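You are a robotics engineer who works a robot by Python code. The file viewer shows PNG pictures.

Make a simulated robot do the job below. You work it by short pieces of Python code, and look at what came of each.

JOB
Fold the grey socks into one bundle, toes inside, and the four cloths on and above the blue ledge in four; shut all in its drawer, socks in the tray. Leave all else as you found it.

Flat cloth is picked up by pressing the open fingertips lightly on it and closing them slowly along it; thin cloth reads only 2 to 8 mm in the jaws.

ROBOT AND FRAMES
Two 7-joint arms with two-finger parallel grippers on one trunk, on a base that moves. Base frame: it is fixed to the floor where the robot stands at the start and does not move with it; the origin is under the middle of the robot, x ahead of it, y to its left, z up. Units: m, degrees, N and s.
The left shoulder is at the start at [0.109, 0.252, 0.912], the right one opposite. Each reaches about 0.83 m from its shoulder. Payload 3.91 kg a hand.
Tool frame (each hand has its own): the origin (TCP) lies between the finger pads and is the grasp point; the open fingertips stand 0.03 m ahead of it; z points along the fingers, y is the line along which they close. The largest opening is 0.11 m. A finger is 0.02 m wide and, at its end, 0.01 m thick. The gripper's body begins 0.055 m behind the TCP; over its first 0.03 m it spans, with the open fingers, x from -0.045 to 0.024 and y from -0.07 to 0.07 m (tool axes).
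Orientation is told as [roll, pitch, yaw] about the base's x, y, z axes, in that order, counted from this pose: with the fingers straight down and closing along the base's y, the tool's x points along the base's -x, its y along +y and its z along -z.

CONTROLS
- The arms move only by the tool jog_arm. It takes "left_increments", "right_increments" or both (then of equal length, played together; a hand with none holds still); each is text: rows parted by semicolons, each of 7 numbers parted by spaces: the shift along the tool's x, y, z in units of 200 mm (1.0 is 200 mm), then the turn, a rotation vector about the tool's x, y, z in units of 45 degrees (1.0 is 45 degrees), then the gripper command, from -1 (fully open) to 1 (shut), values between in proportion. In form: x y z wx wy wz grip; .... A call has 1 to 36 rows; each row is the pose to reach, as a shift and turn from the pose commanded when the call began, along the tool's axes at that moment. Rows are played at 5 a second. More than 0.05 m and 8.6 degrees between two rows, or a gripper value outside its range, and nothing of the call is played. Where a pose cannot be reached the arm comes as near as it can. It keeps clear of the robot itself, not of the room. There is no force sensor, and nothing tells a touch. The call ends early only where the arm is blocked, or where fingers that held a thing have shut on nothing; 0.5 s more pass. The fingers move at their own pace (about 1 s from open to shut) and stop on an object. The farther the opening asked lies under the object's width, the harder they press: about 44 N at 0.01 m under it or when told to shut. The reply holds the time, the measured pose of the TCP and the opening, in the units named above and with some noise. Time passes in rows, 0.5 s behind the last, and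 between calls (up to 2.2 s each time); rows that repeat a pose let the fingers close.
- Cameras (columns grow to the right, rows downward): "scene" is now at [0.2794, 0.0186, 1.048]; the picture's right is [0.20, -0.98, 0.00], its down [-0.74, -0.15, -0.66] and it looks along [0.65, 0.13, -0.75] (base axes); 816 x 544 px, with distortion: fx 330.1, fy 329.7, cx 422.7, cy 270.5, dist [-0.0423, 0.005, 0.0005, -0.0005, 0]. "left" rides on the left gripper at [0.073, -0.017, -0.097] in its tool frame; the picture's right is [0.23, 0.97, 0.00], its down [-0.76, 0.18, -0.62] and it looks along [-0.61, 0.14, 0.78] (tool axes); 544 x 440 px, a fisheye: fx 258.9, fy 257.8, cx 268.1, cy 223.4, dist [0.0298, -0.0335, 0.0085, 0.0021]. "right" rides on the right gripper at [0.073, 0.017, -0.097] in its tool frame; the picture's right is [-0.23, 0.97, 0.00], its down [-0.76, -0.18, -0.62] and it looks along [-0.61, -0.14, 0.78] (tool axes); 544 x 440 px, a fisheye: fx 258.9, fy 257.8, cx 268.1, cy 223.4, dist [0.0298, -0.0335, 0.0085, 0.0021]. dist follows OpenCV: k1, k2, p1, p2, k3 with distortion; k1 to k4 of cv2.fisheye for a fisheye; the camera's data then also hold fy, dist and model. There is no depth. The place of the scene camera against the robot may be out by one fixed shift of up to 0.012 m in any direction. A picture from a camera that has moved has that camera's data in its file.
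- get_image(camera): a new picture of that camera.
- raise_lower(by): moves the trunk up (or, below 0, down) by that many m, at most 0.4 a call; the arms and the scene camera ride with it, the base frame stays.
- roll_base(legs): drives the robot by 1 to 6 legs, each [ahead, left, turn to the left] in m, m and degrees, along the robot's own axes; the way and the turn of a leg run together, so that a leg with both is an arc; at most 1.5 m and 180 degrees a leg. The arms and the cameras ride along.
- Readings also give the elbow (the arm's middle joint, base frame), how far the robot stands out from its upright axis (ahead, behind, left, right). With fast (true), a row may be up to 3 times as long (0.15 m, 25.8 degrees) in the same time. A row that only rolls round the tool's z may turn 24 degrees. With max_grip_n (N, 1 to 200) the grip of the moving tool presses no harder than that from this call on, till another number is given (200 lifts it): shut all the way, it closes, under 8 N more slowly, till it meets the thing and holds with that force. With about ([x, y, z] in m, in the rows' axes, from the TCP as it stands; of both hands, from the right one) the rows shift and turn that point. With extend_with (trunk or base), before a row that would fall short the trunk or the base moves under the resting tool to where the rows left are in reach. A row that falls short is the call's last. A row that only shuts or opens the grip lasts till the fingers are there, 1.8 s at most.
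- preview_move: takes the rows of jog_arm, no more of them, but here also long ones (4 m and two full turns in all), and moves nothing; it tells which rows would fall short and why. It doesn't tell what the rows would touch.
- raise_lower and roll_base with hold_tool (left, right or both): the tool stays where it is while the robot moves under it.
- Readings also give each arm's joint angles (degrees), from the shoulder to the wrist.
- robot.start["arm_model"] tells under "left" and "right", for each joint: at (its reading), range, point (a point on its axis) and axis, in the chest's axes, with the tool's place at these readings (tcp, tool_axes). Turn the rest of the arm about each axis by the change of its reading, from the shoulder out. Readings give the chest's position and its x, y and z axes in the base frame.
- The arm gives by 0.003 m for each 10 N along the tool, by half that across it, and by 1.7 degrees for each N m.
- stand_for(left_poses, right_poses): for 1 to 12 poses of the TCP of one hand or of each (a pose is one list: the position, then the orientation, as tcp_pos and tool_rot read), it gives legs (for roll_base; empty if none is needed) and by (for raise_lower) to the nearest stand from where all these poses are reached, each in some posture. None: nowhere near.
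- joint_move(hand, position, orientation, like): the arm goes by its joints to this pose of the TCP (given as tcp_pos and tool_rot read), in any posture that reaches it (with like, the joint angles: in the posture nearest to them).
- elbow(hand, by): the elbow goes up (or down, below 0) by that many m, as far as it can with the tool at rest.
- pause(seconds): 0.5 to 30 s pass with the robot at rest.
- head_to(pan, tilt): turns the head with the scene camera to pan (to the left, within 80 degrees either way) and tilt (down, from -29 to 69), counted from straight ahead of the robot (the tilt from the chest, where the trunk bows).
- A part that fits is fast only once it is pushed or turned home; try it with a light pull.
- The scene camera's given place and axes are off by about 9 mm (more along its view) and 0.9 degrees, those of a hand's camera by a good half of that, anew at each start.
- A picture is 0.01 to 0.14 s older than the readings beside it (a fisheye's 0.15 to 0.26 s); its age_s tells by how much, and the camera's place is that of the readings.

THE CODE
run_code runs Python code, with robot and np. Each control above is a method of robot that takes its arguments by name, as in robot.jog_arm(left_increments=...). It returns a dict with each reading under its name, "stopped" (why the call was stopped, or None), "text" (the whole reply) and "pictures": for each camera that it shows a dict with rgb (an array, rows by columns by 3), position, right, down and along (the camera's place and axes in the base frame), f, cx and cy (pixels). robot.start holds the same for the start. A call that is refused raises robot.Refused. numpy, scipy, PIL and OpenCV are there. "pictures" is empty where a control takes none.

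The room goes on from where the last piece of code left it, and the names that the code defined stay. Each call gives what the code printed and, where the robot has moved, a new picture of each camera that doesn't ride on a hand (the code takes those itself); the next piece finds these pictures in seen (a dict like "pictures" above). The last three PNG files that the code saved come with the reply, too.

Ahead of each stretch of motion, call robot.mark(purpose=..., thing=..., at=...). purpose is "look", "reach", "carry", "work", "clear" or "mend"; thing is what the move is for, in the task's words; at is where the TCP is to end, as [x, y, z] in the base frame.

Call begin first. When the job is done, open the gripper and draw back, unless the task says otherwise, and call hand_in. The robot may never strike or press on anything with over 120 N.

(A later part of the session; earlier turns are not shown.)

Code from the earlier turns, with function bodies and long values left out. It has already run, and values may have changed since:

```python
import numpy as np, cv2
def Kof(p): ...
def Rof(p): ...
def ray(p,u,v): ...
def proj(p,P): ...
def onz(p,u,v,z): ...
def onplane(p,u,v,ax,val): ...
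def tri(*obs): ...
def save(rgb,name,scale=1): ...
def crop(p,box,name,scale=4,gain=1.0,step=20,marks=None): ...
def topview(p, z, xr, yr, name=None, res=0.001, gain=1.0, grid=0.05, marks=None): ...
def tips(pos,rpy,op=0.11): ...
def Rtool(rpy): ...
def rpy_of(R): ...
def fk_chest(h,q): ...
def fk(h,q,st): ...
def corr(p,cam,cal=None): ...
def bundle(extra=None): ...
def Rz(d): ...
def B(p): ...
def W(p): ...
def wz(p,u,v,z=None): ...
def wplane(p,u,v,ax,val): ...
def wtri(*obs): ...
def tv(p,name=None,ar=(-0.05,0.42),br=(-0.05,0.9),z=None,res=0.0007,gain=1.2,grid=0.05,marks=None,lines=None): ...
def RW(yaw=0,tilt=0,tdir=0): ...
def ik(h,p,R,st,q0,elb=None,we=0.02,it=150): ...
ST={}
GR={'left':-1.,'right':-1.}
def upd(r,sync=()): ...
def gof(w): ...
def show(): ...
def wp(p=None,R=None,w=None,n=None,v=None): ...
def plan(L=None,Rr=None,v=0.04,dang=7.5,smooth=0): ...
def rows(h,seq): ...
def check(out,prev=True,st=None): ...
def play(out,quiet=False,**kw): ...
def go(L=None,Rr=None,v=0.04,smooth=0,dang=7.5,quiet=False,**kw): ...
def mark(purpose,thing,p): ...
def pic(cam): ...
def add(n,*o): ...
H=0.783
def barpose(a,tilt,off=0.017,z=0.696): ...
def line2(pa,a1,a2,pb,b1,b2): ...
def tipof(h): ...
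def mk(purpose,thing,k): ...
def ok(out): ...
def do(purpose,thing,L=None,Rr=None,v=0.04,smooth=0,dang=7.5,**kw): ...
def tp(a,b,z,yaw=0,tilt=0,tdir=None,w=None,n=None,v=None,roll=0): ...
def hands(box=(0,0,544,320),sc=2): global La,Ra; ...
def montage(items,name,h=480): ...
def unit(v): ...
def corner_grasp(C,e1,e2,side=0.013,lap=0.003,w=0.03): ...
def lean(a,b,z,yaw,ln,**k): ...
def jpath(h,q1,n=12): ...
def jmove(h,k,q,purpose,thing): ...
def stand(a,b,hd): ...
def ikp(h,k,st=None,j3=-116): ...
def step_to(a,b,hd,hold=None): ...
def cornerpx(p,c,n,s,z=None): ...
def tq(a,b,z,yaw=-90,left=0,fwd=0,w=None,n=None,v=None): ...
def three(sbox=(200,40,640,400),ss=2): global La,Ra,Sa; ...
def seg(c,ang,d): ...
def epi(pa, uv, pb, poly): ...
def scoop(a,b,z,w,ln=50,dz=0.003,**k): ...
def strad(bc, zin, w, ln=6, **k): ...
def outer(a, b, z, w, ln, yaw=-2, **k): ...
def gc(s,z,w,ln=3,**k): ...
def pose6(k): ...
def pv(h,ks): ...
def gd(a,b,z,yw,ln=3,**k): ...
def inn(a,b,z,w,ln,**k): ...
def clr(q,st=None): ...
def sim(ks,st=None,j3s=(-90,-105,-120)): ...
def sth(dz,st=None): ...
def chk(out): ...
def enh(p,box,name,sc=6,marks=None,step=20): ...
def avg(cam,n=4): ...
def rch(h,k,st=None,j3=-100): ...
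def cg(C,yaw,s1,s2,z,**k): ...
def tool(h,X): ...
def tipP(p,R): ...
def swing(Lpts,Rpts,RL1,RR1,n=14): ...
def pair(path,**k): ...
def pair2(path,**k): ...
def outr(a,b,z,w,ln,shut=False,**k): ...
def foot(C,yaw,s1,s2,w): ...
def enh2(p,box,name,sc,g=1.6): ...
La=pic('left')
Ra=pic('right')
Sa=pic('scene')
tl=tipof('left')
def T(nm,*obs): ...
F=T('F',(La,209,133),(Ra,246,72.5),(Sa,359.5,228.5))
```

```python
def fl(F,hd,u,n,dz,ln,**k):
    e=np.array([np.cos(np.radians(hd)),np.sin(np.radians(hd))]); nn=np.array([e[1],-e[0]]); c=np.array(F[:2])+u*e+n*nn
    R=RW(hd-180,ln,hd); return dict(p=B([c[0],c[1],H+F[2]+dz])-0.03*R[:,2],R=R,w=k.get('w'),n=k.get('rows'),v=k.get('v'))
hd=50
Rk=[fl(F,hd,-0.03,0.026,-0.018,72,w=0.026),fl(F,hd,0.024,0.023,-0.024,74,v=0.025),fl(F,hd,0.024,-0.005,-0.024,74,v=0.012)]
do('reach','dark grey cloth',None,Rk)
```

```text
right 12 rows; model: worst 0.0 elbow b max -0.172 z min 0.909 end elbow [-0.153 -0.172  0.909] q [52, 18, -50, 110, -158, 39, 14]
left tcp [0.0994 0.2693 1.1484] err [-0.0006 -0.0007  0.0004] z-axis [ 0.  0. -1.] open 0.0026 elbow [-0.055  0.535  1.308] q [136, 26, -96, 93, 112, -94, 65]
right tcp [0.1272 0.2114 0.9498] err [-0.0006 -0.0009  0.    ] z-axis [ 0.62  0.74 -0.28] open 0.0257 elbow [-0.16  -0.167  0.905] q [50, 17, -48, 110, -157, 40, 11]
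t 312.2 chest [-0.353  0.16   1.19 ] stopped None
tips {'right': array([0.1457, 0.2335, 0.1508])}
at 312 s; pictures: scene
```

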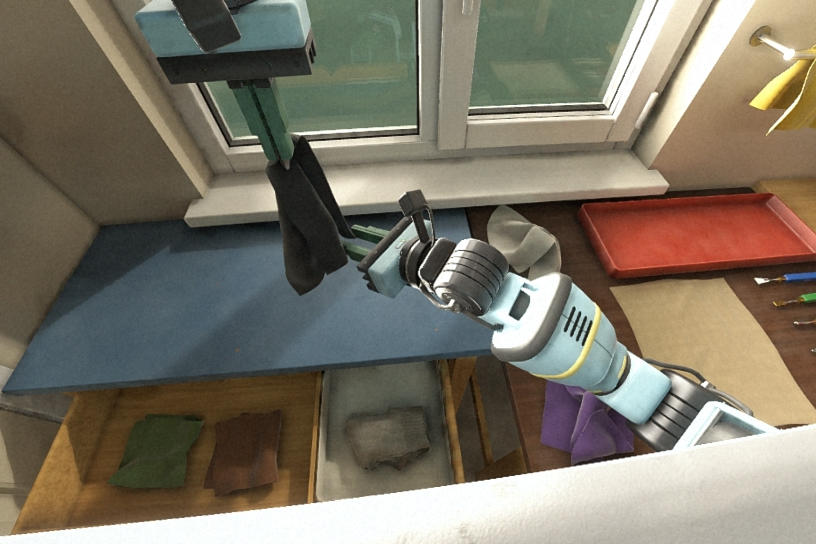

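```python
La=pic('left'); Ra=pic('right'); Sa=pic('scene')
enh2(La,(165,50,325,200),'a.png',6); enh2(Ra,(160,60,360,260),'b.png',5); enh2(Sa,(285,170,425,310),'c.png',7)
```

```text
at 313 s; pictures: a.png, b.png, c.png
```

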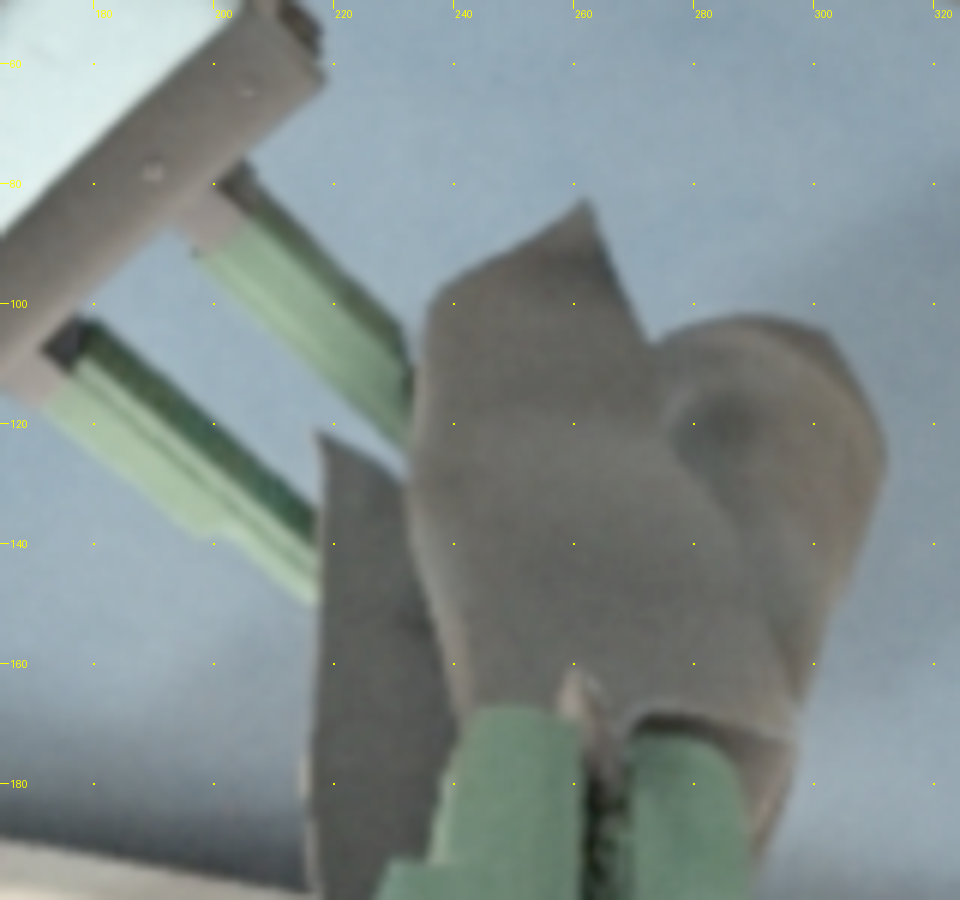

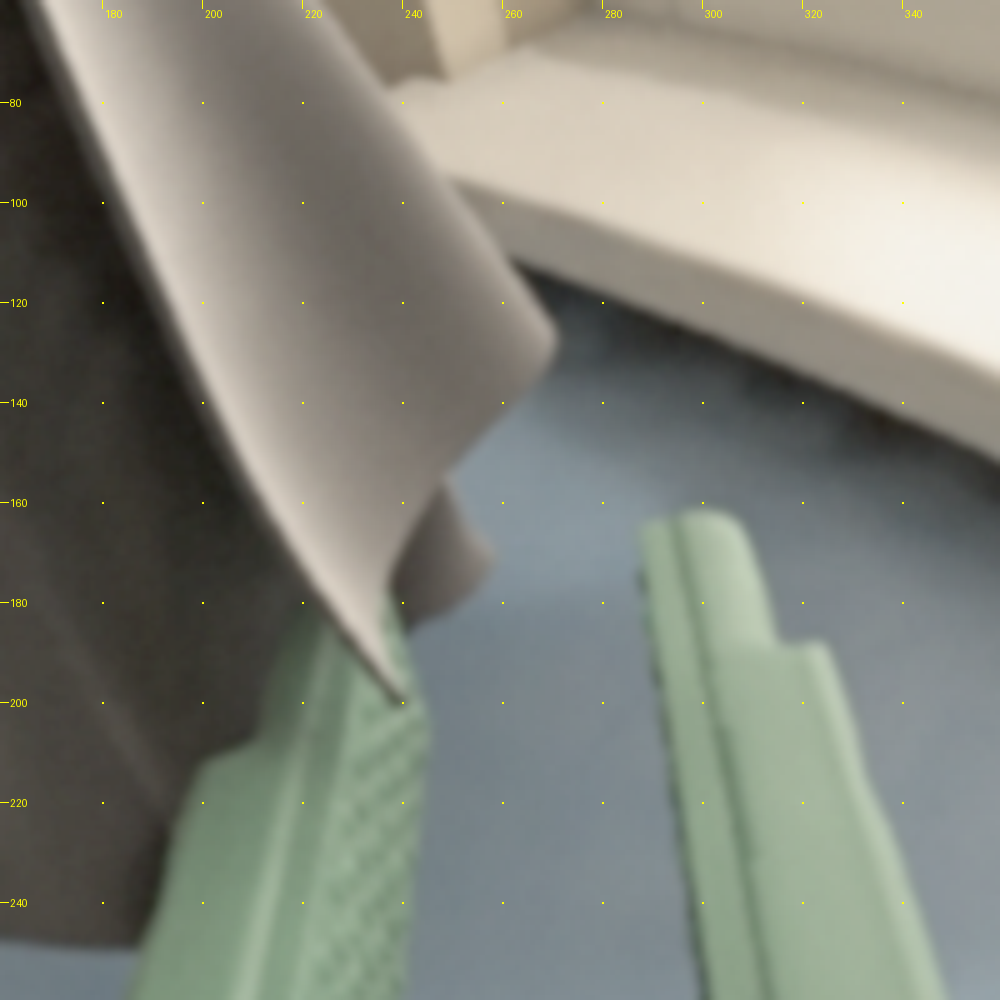

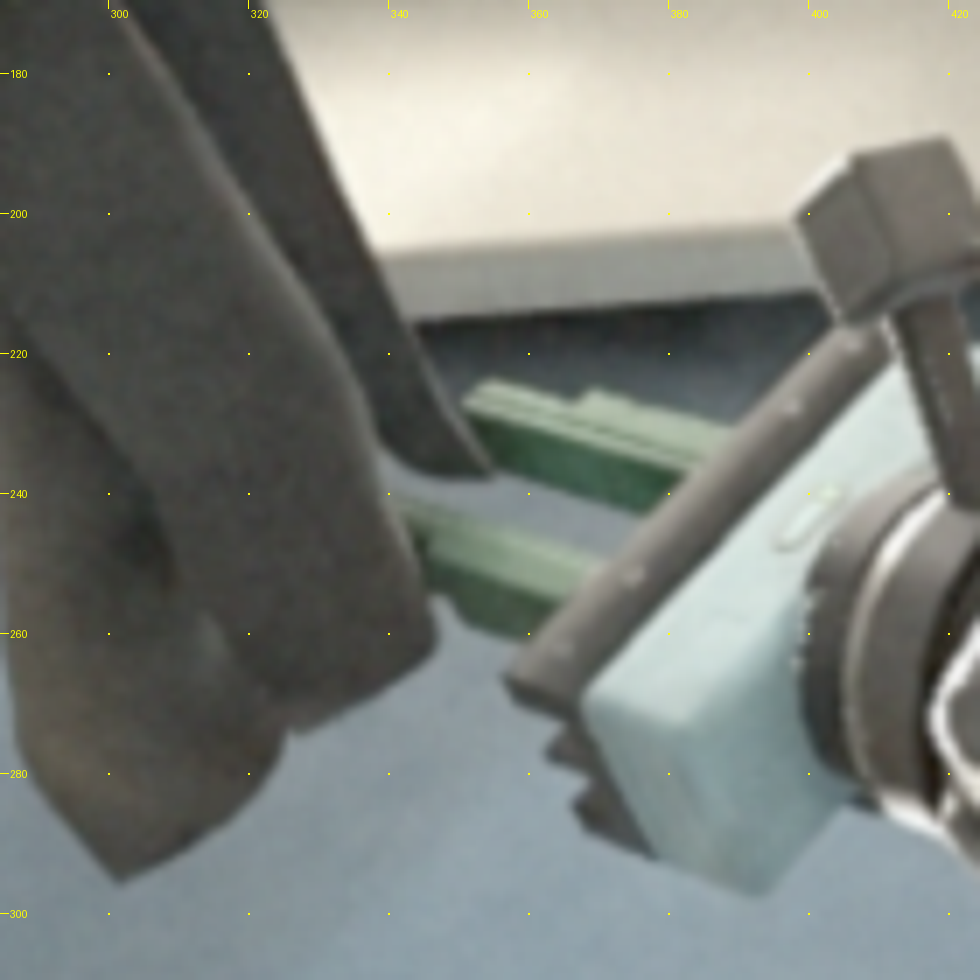

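```python
F2=T('F',(La,217,121),(Ra,240,200),(Sa,355.5,238)); print(tool('right',F2+[0,0,H]))
X=T('F',(Ra,240,200),(Sa,355.5,238)); print(tool('right',X+[0,0,H]))
for uv in ((238,172),(250,153),(270,130)):
    for z in (F2[2]-0.002,F2[2]-0.007): X=wplane(Ra,*uv,2,H+z); print(uv,X-[0,0,H],tool('right',X))
for uv in ((215,165),(195,125)): X,e=epi(Ra,uv,Sa,[(355,238),(344,217),(324,175)]); print('F edge',X-[0,0,H],e,tool('right',X))
```

```text
F [0.1218 0.2192 0.1763] [0.0018 0.0024 0.0018] dist 0.168
[ 0.0098 -0.0092 -0.0002]
F [0.1224 0.2185 0.1769] [0.0019 0.0019] dist 0.168
[ 0.0103 -0.0083 -0.0005]
(238, 172) [0.136  0.238  0.1743] [ 0.0144 -0.0103  0.023 ]
(238, 172) [0.1385 0.2435 0.1693] [ 0.0111 -0.0119  0.0299]
(250, 153) [0.1492 0.2439 0.1743] [ 0.018  -0.004   0.0354]
(250, 153) [0.1524 0.2497 0.1693] [ 0.0149 -0.0052  0.0431]
(270, 130) [0.1695 0.2495 0.1743] [0.0228 0.008  0.0521]
(270, 130) [0.1739 0.2557 0.1693] [0.02   0.0074 0.0608]
F edge [0.1216 0.2224 0.1986] 0.0001 [ 0.0319 -0.0114 -0.0041]
F edge [0.1225 0.2257 0.2156] 0.0002 [ 0.0491 -0.0129 -0.0058]
at 313 s; pictures: none, as the robot has not moved
```

```python
do('reach','dark grey cloth',None,[fl(F,hd,0.024,-0.011,-0.022,72,rows=1),fl(F,hd,0.022,-0.013,-0.002,62,rows=2)])
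Ra=pic('right'); enh2(Ra,(160,80,360,280),'a.png',5)
do('reach','dark grey cloth',None,[fl(F,hd,0.022,-0.015,-0.002,62,w=0.0,rows=1)])
Ra=pic('right'); Sa=pic('scene'); enh2(Ra,(160,80,360,280),'b.png',5); enh2(Sa,(285,170,425,310),'c.png',7)
```

```text
right 3 rows; model: worst 0.0 elbow b max -0.151 z min 0.905 end elbow [-0.122 -0.151  0.928] q [58, 15, -49, 113, -153, 61, 14]
left tcp [0.0994 0.2693 1.1484] err [-0.0006 -0.0007  0.0004] z-axis [ 0.  0. -1.] open 0.0026 elbow [-0.053  0.535  1.308] q [136, 26, -96, 93, 112, -94, 65]
right tcp [0.1213 0.2165 0.9774] err [-0.0007 -0.0012 -0.0002] z-axis [ 0.57  0.68 -0.47] open 0.0257 elbow [-0.12  -0.154  0.93 ] q [58, 15, -49, 113, -153, 60, 15]
t 313.9 chest [-0.353  0.16   1.189] stopped None
tips {'right': array([0.1383, 0.2368, 0.1733])}
right 1 rows; model: worst 0.0 elbow b max -0.152 z min 0.929 end elbow [-0.12  -0.152  0.929] q [58, 15, -50, 113, -153, 60, 15]
left tcp [0.0995 0.2693 1.1484] err [-0.0005 -0.0007  0.0004] z-axis [ 0.  0. -1.] open 0.0026 elbow [-0.053  0.536  1.308] q [136, 26, -96, 93, 112, -94, 65]
right tcp [0.1203 0.2182 0.977 ] err [-0.0001 -0.0008 -0.0006] z-axis [ 0.57  0.68 -0.47] open 0.0023 elbow [-0.12  -0.153  0.929] q [58, 15, -50, 113, -153, 60, 15]
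t 315.2 chest [-0.352  0.16   1.189] stopped None
tips {'right': array([0.1374, 0.2385, 0.1729])}
at 316 s; pictures: scene, a.png, b.png, c.png
```

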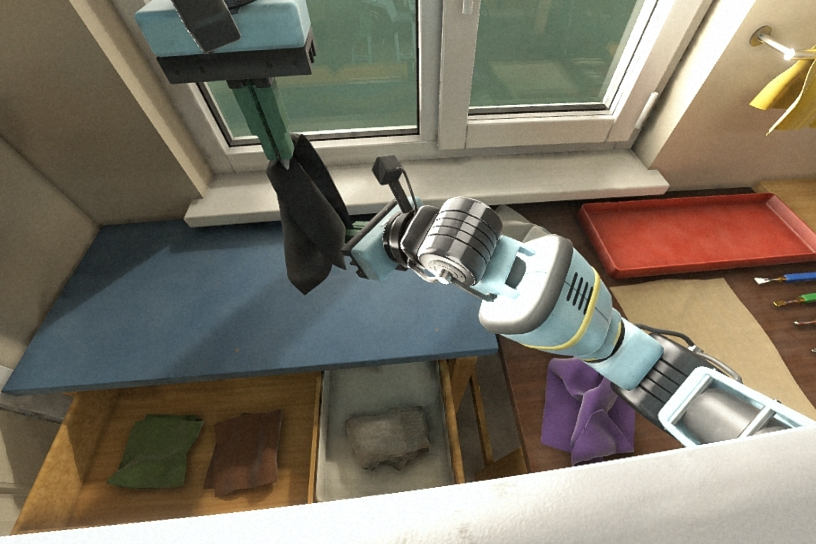

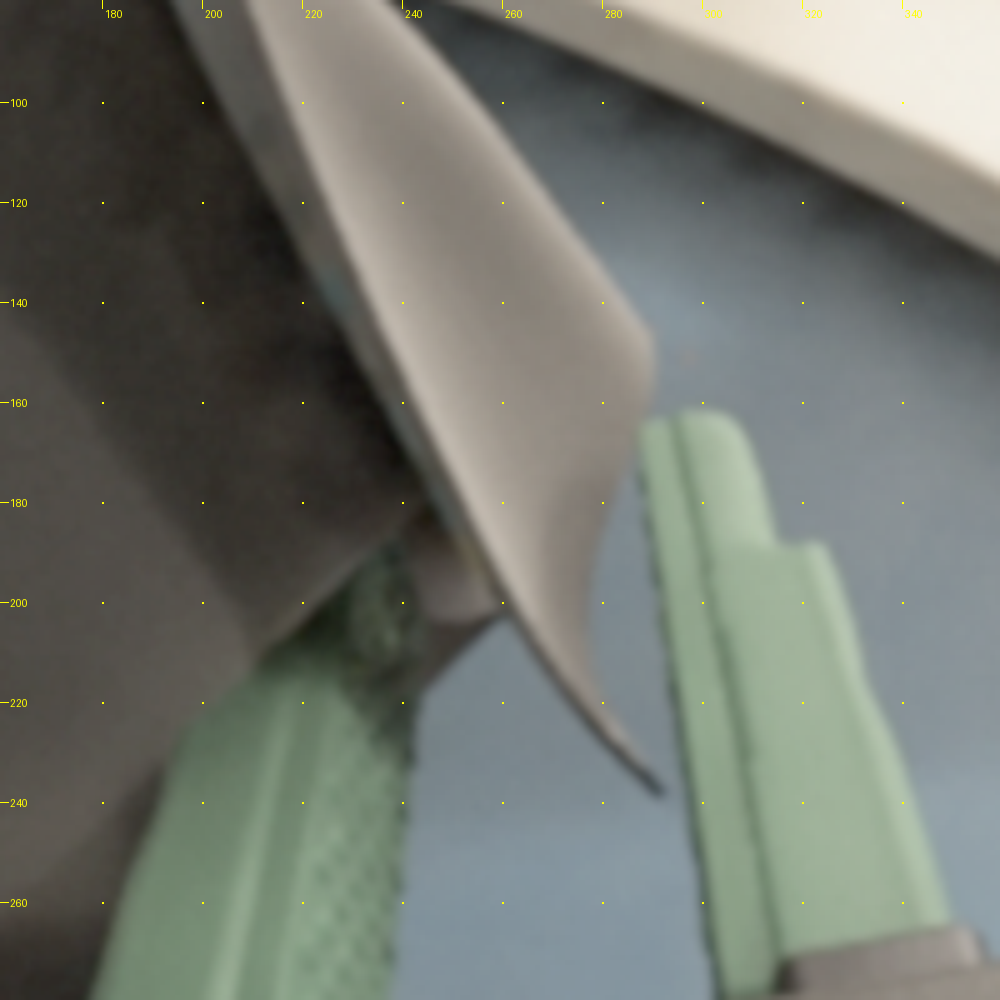

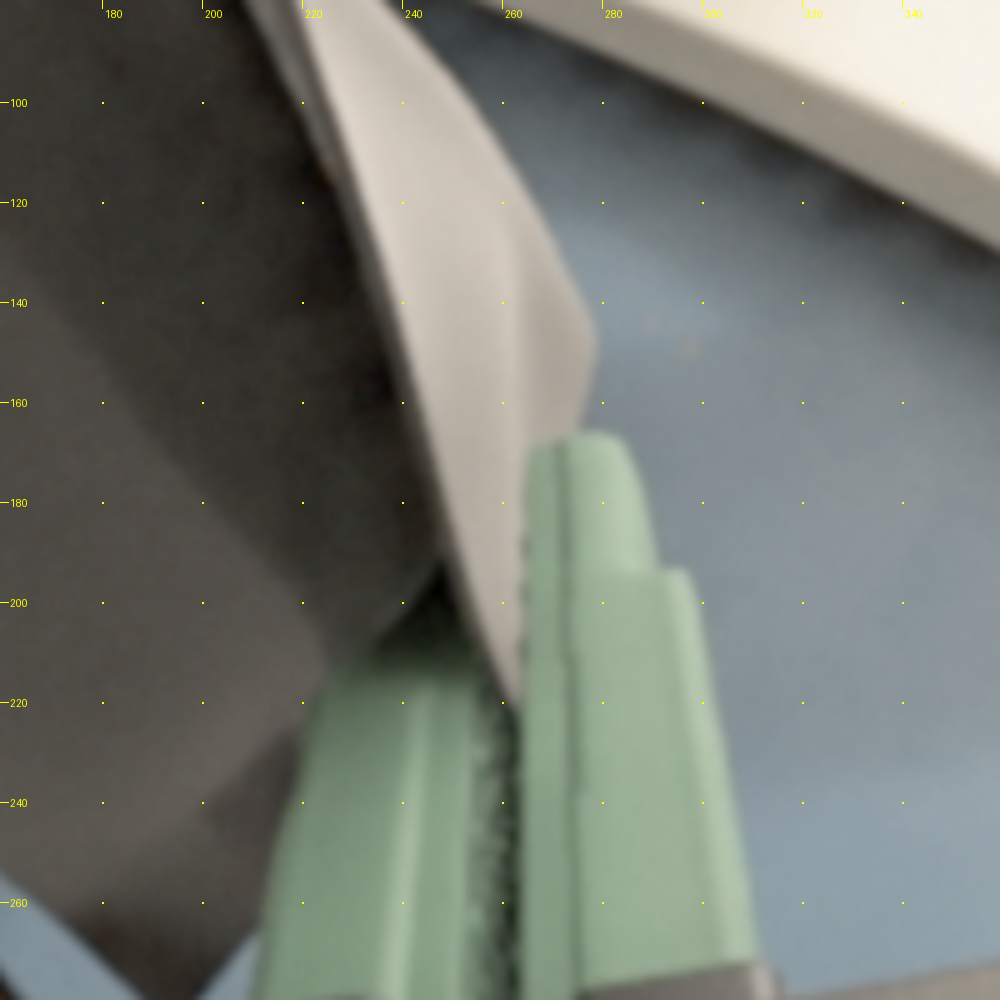

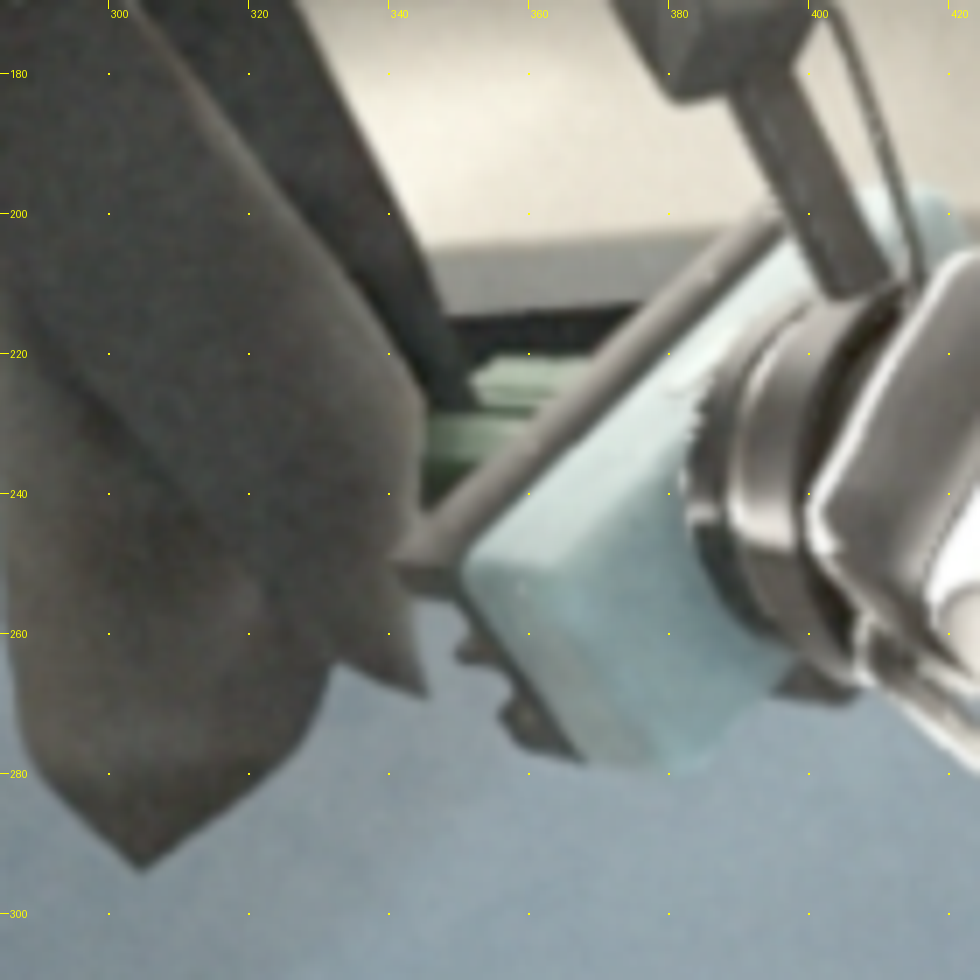

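```python
out=swing([(0.062,0.272,0.322),(0.022,0.268,0.28),(0.0,0.265,0.226)],[(0.18,0.232,0.203),(0.203,0.246,0.236),(0.205,0.265,0.243)],tq(0,0,0,0,0,6)['R'],tq(0,0,0,0,15,24)['R'],n=18)
if ok(out):
    robot.mark(purpose='work',thing='dark grey cloth',at=[float(x) for x in out['right'][-1][0]]); play({h:s[:8] for h,s in out.items()})
    three((220,80,480,360),4)
```

```text
left turn 6.0
right turn 137.0
[0.095 0.271 0.336] [0.146 0.236 0.182] sep 0.166 cam-edge 0.082 cam-L 0.103
[0.089 0.272 0.335] [0.154 0.233 0.185] sep 0.168 cam-edge 0.078 cam-L 0.100
[0.083 0.272 0.333] [0.161 0.232 0.188] sep 0.170 cam-edge 0.075 cam-L 0.098
[0.076 0.272 0.33 ] [0.168 0.231 0.193] sep 0.171 cam-edge 0.072 cam-L 0.097
[0.069 0.272 0.327] [0.174 0.231 0.198] sep 0.172 cam-edge 0.071 cam-L 0.096
[0.062 0.272 0.322] [0.18  0.232 0.203] sep 0.172 cam-edge 0.070 cam-L 0.096
[0.055 0.272 0.317] [0.185 0.233 0.209] sep 0.173 cam-edge 0.070 cam-L 0.097
[0.048 0.271 0.31 ] [0.19  0.235 0.215] sep 0.175 cam-edge 0.072 cam-L 0.097
[0.041 0.27  0.304] [0.194 0.237 0.22 ] sep 0.177 cam-edge 0.073 cam-L 0.099
[0.034 0.27  0.296] [0.198 0.24  0.226] sep 0.180 cam-edge 0.076 cam-L 0.100
[0.028 0.269 0.288] [0.201 0.243 0.231] sep 0.184 cam-edge 0.078 cam-L 0.102
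[0.022 0.268 0.28 ] [0.203 0.246 0.236] sep 0.188 cam-edge 0.079 cam-L 0.103
[0.017 0.267 0.271] [0.205 0.249 0.24 ] sep 0.192 cam-edge 0.081 cam-L 0.104
[0.012 0.267 0.262] [0.206 0.253 0.243] sep 0.196 cam-edge 0.082 cam-L 0.104
[0.007 0.266 0.253] [0.207 0.256 0.245] sep 0.200 cam-edge 0.082 cam-L 0.104
[0.004 0.265 0.244] [0.207 0.259 0.246] sep 0.203 cam-edge 0.081 cam-L 0.103
[0.002 0.265 0.235] [0.206 0.262 0.245] sep 0.205 cam-edge 0.080 cam-L 0.101
[-0.     0.265  0.226] [0.205 0.265 0.243] sep 0.206 cam-edge 0.079 cam-L 0.098
left 18 rows; model: worst 0.0 elbow b max 0.568 z min 1.279 end elbow [-0.058  0.567  1.279] q [132, 32, -103, 125, 97, -79, 90]
right 18 rows; model: worst 0.0 elbow b max -0.07 z min 0.947 end elbow [ 0.003 -0.07   1.176] q [110, 2, -80, 75, -113, 78, -106]
left tcp [0.0459 0.2707 1.1237] err [-0.0007 -0.0003  0.0003] z-axis [ 0.05 -0.   -1.  ] open 0.0026 elbow [-0.065  0.563  1.304] q [136, 31, -96, 109, 109, -89, 76]
right tcp [0.1796 0.2162 1.0186] err [-0.0002 -0.0005 -0.0005] z-axis [ 0.34  0.61 -0.71] open 0.0023 elbow [-0.024 -0.161  1.065] q [89, 17, -63, 93, -117, 65, -45]
t 317.6 chest [-0.352  0.16   1.189] stopped None
at 318 s; pictures: scene, a.png, b.png, c.png
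```

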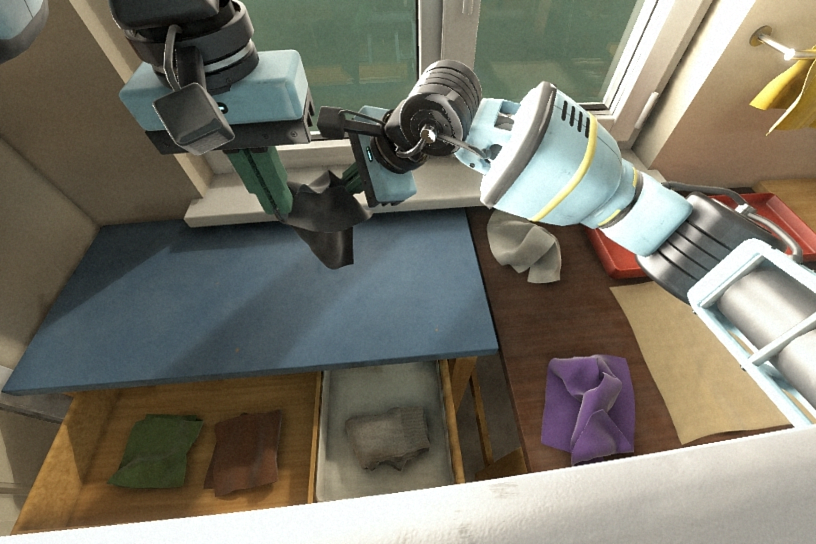

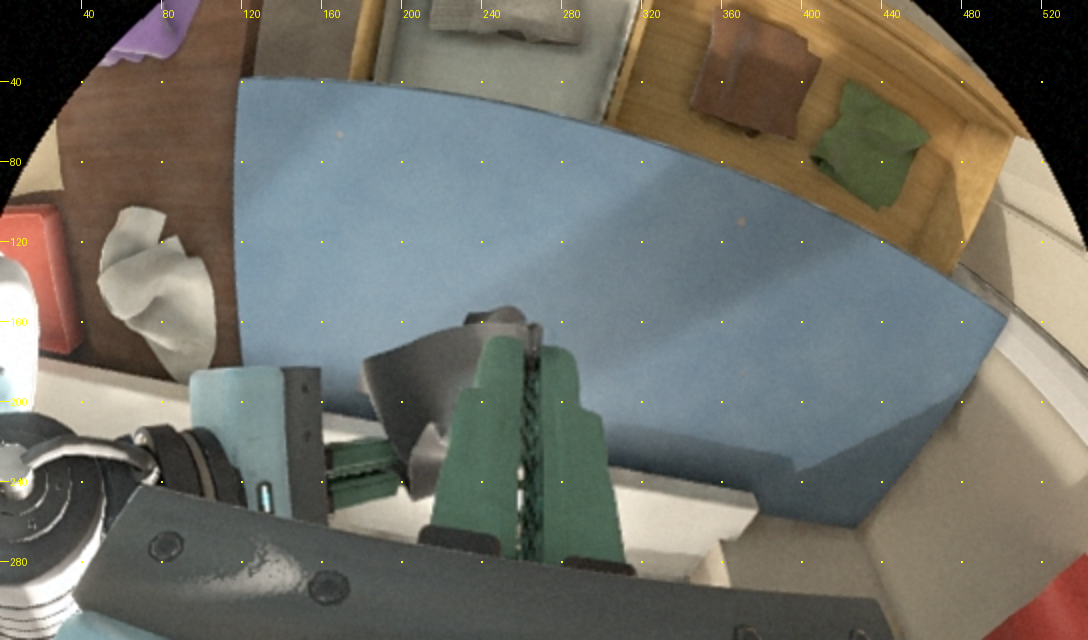

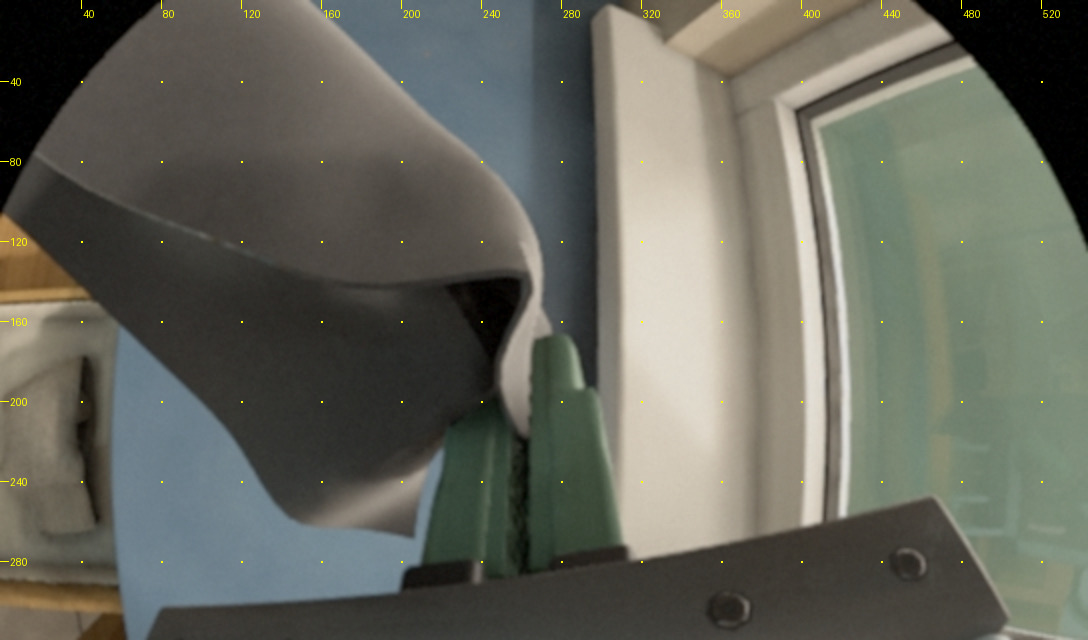

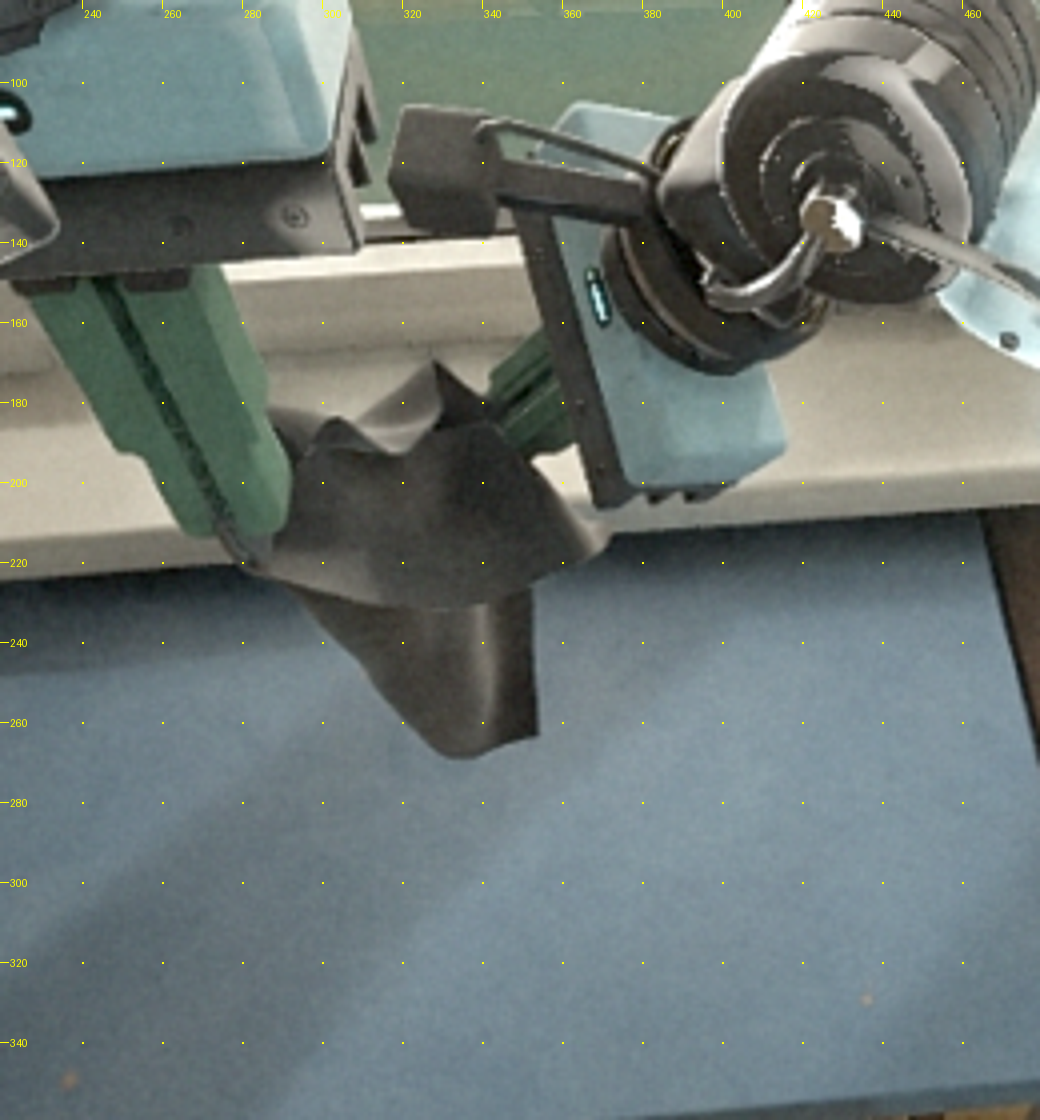

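```python
La=avg('left',3); Ra=avg('right',3); Sa=avg('scene',3)
enh2(Ra,(190,110,320,280),'a.png',6,2.2); enh2(La,(160,150,270,270),'b.png',9,1.8); enh2(Sa,(270,155,390,280),'c.png',8,2.0)
```

```text
at 318 s; pictures: a.png, b.png, c.png
```

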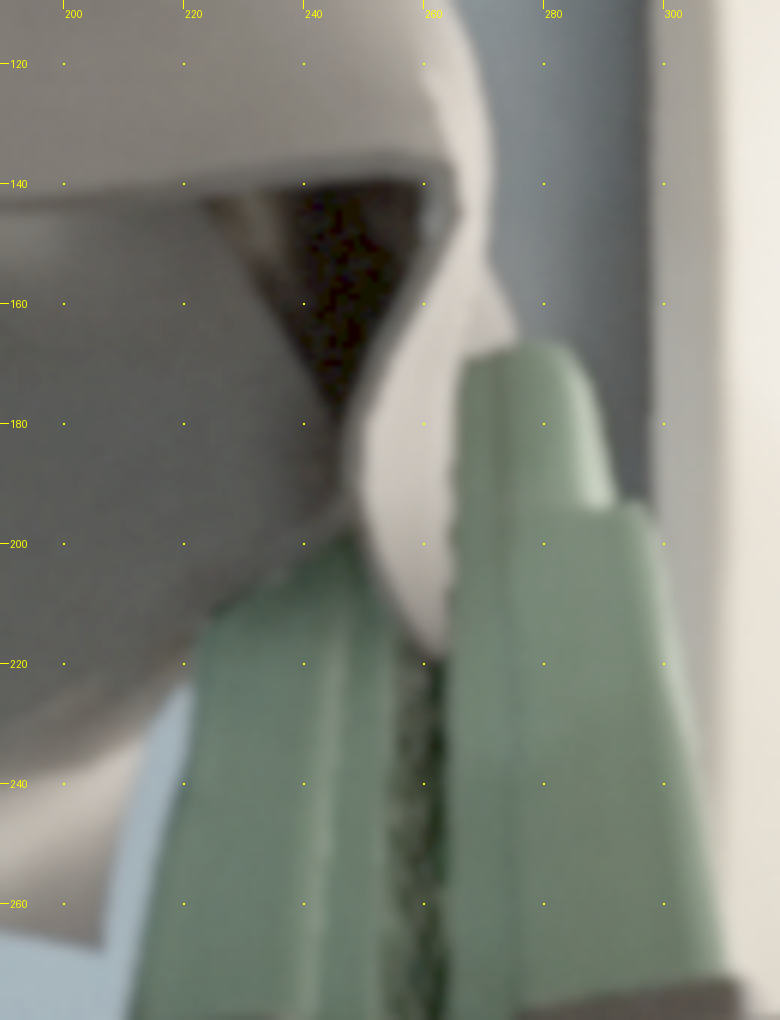

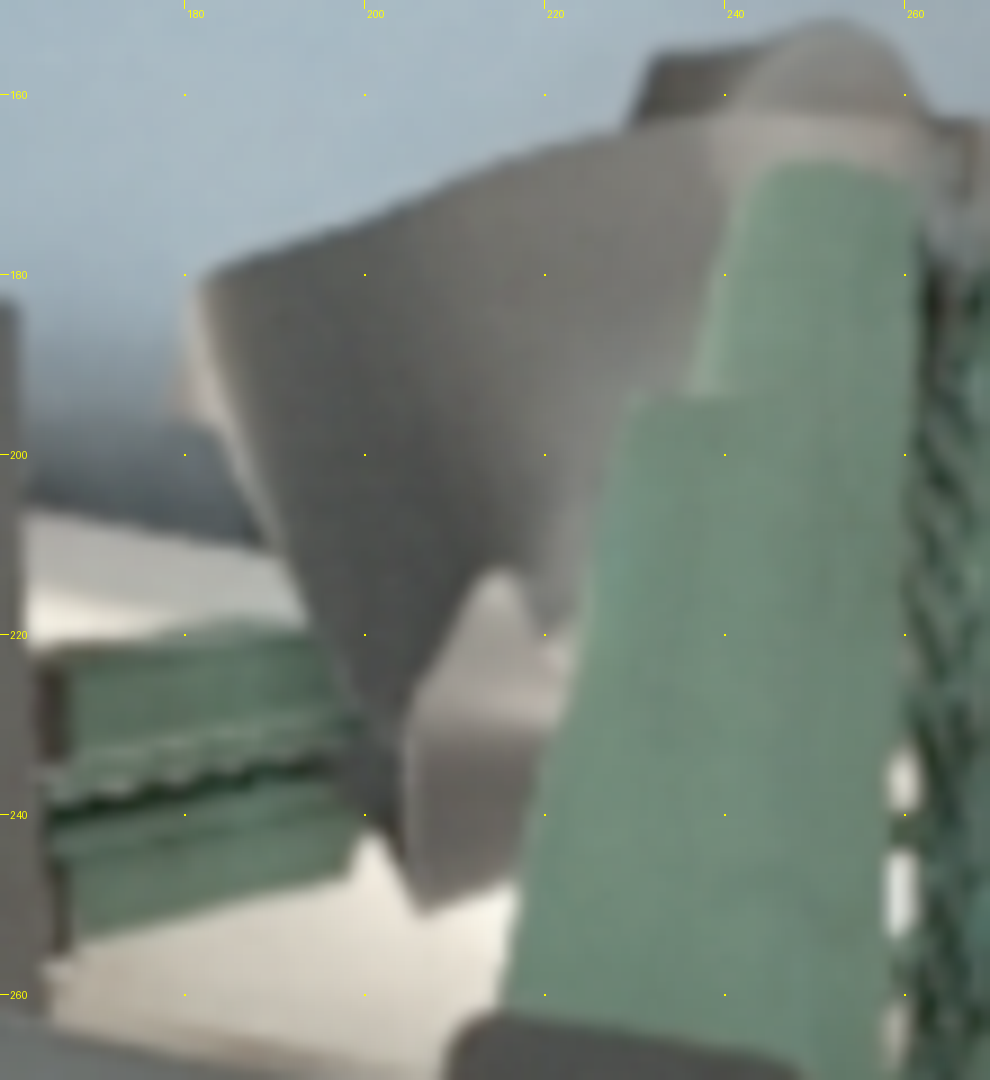

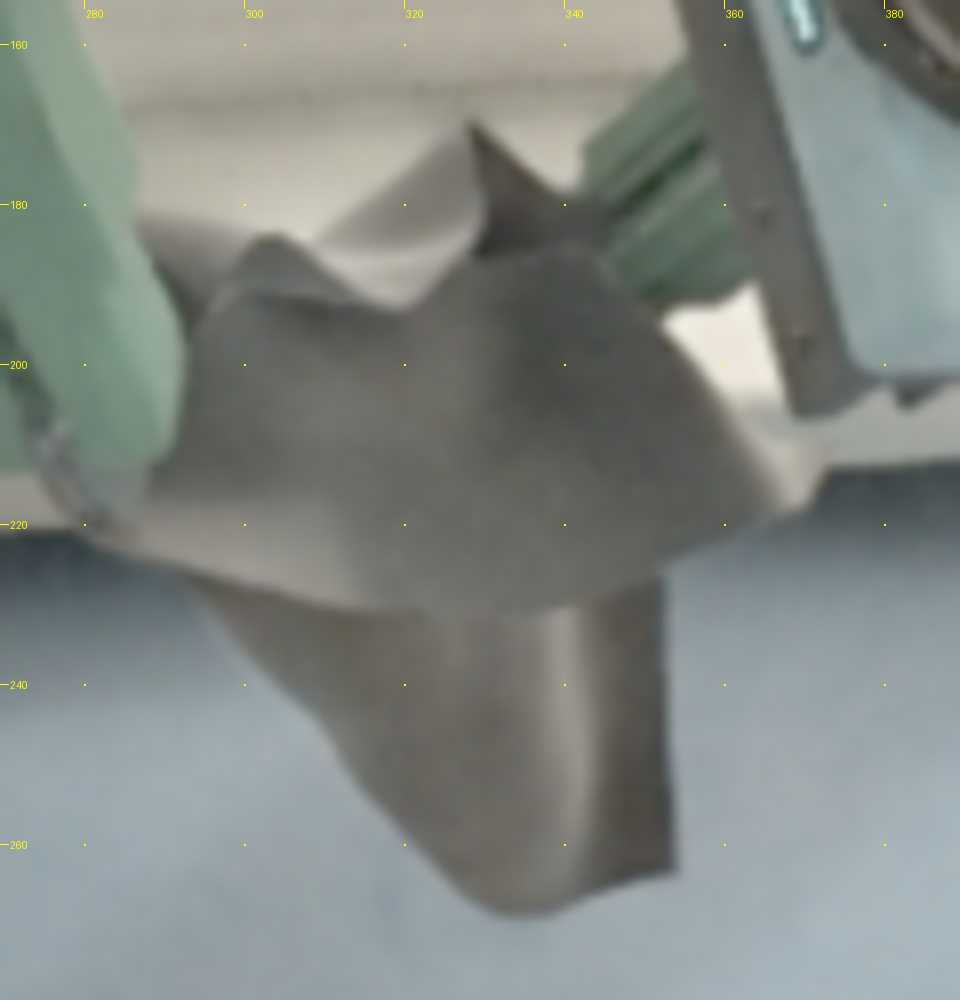

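```python
k0=fl(F,hd,0.022,-0.015,-0.002,62); l0=tp(0.10,0.27,0.335,0)
back={'left':out['left'][:7][::-1]+[(l0['p'],l0['R'],GR['left'])],'right':out['right'][:7][::-1]+[(k0['p'],k0['R'],GR['right'])]}
mk('mend','dark grey cloth',k0); play(back,quiet=True)
do('mend','dark grey cloth',None,[fl(F,hd,0.020,-0.011,-0.004,62,w=0.028,rows=1),fl(F,hd,0.008,-0.008,-0.004,62,rows=2)])
```

```text
right 3 rows; model: worst 0.0 elbow b max -0.158 z min 0.93 end elbow [-0.123 -0.169  0.93 ] q [58, 18, -49, 115, -152, 60, 16]
left tcp [0.0996 0.2692 1.1483] err [-0.0004 -0.0008  0.0003] z-axis [ 0.01  0.   -1.  ] open 0.0026 elbow [-0.053  0.536  1.307] q [136, 26, -96, 93, 112, -94, 65]
right tcp [0.1157 0.2032 0.9749] err [-0.0011 -0.0006 -0.0007] z-axis [ 0.57  0.68 -0.47] open 0.0284 elbow [-0.125 -0.17   0.929] q [58, 18, -49, 115, -152, 60, 16]
t 322.1 chest [-0.352  0.16   1.188] stopped None
tips {'right': array([0.1327, 0.2235, 0.1708])}
at 322 s; pictures: scene
```

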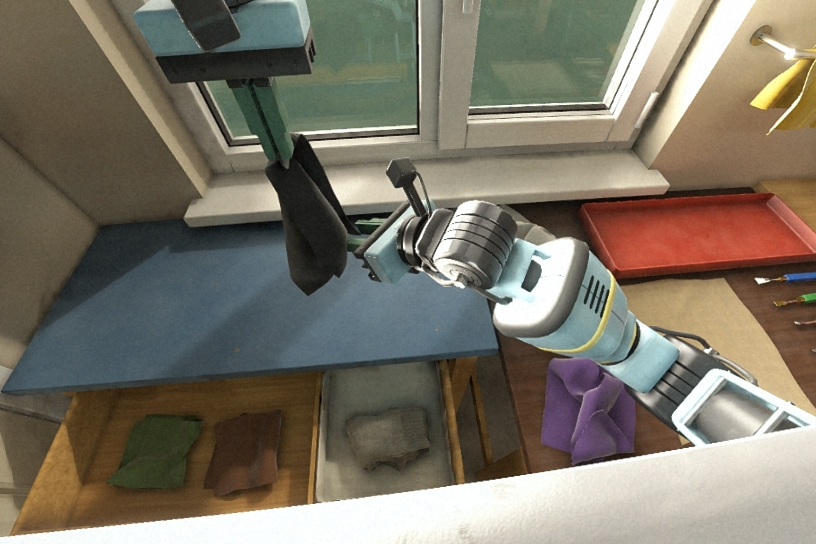

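```python
La=pic('left'); Ra=pic('right'); Sa=pic('scene')
enh2(La,(165,50,325,200),'a.png',6); enh2(Ra,(160,80,360,280),'b.png',5,1.9); enh2(Sa,(285,170,425,310),'c.png',7)
```

```text
at 323 s; pictures: a.png, b.png, c.png
```

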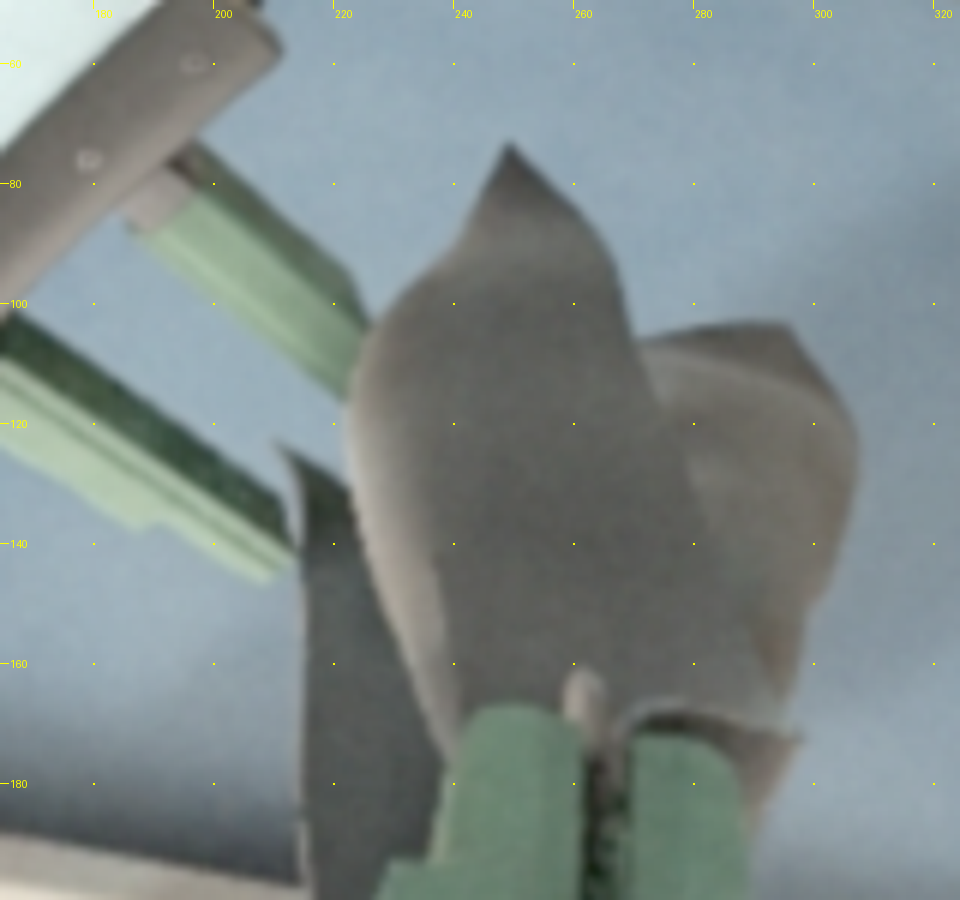

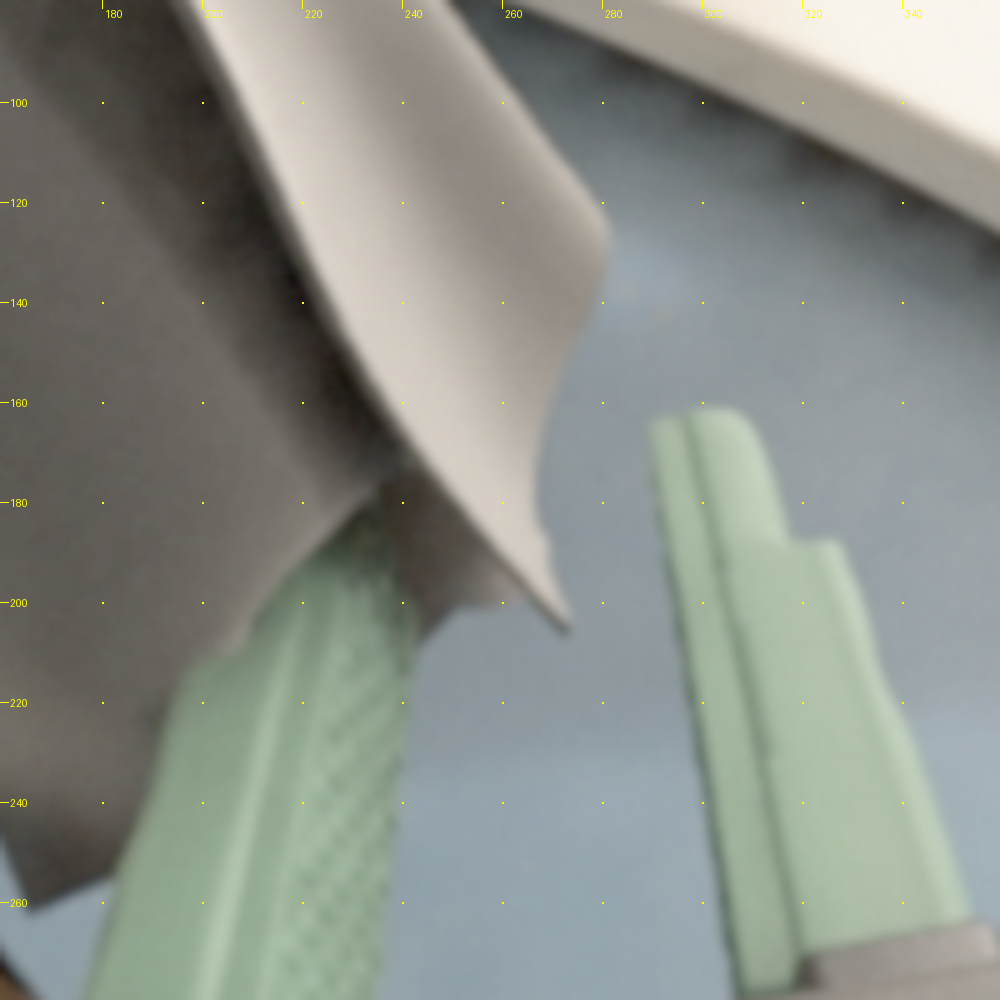

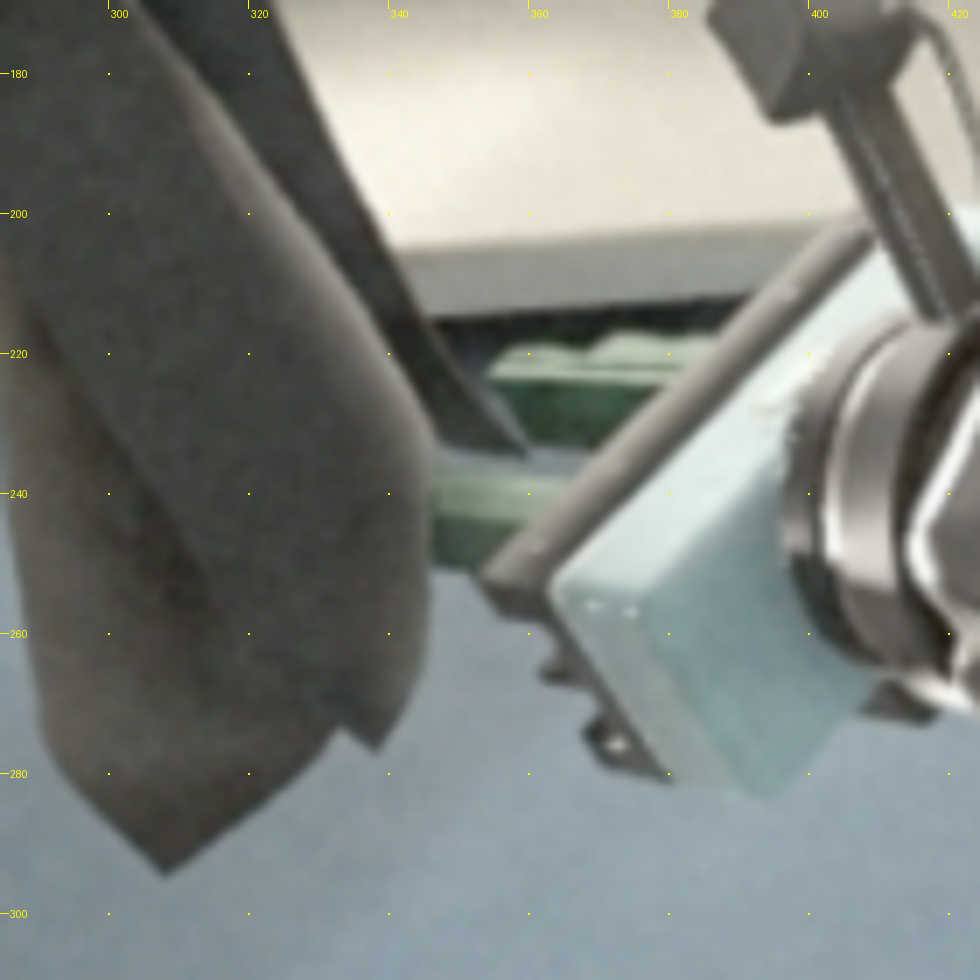

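```python
X=T('F',(La,210,123),(Ra,273,206),(Sa,360,234.5)); print(tool('right',X+[0,0,H]))
X=T('F',(Ra,273,206),(Sa,360,234.5)); print(tool('right',X+[0,0,H]))
for uv in ((252,182),(236,162)): X,e=epi(Ra,uv,Sa,[(360,234),(352,224),(344,212),(330,185)]); print('F edge',X-[0,0,H],e,tool('right',X))
p=np.array(ST['right_tcp_pos']); R=Rtool(ST['right_tool_rot'])
q=dict(Ra); q['rgb']=cv2.GaussianBlur(Ra['rgb'],(0,0),0.6)
crop(q,(200,140,320,240),'b.png',9,2.2,marks=[p+R@[x,y,z] for x in(-.01,.01) for y in(-.014,0,.014) for z in (.03,)])
```

```text
F [0.1259 0.2118 0.1767] [0.0012 0.0008 0.0011] dist 0.171
[-0.0073  0.0023  0.0187]
F [0.126  0.2112 0.1775] [0.0006 0.0006] dist 0.17
[-0.0068  0.0028  0.018 ]
F edge [0.1237 0.2171 0.1996] 0.0001 [ 0.0142 -0.0028  0.0104]
F edge [0.1225 0.2206 0.2131] 0.0002 [ 0.027  -0.0059  0.0058]
at 323 s; pictures: b.png
```

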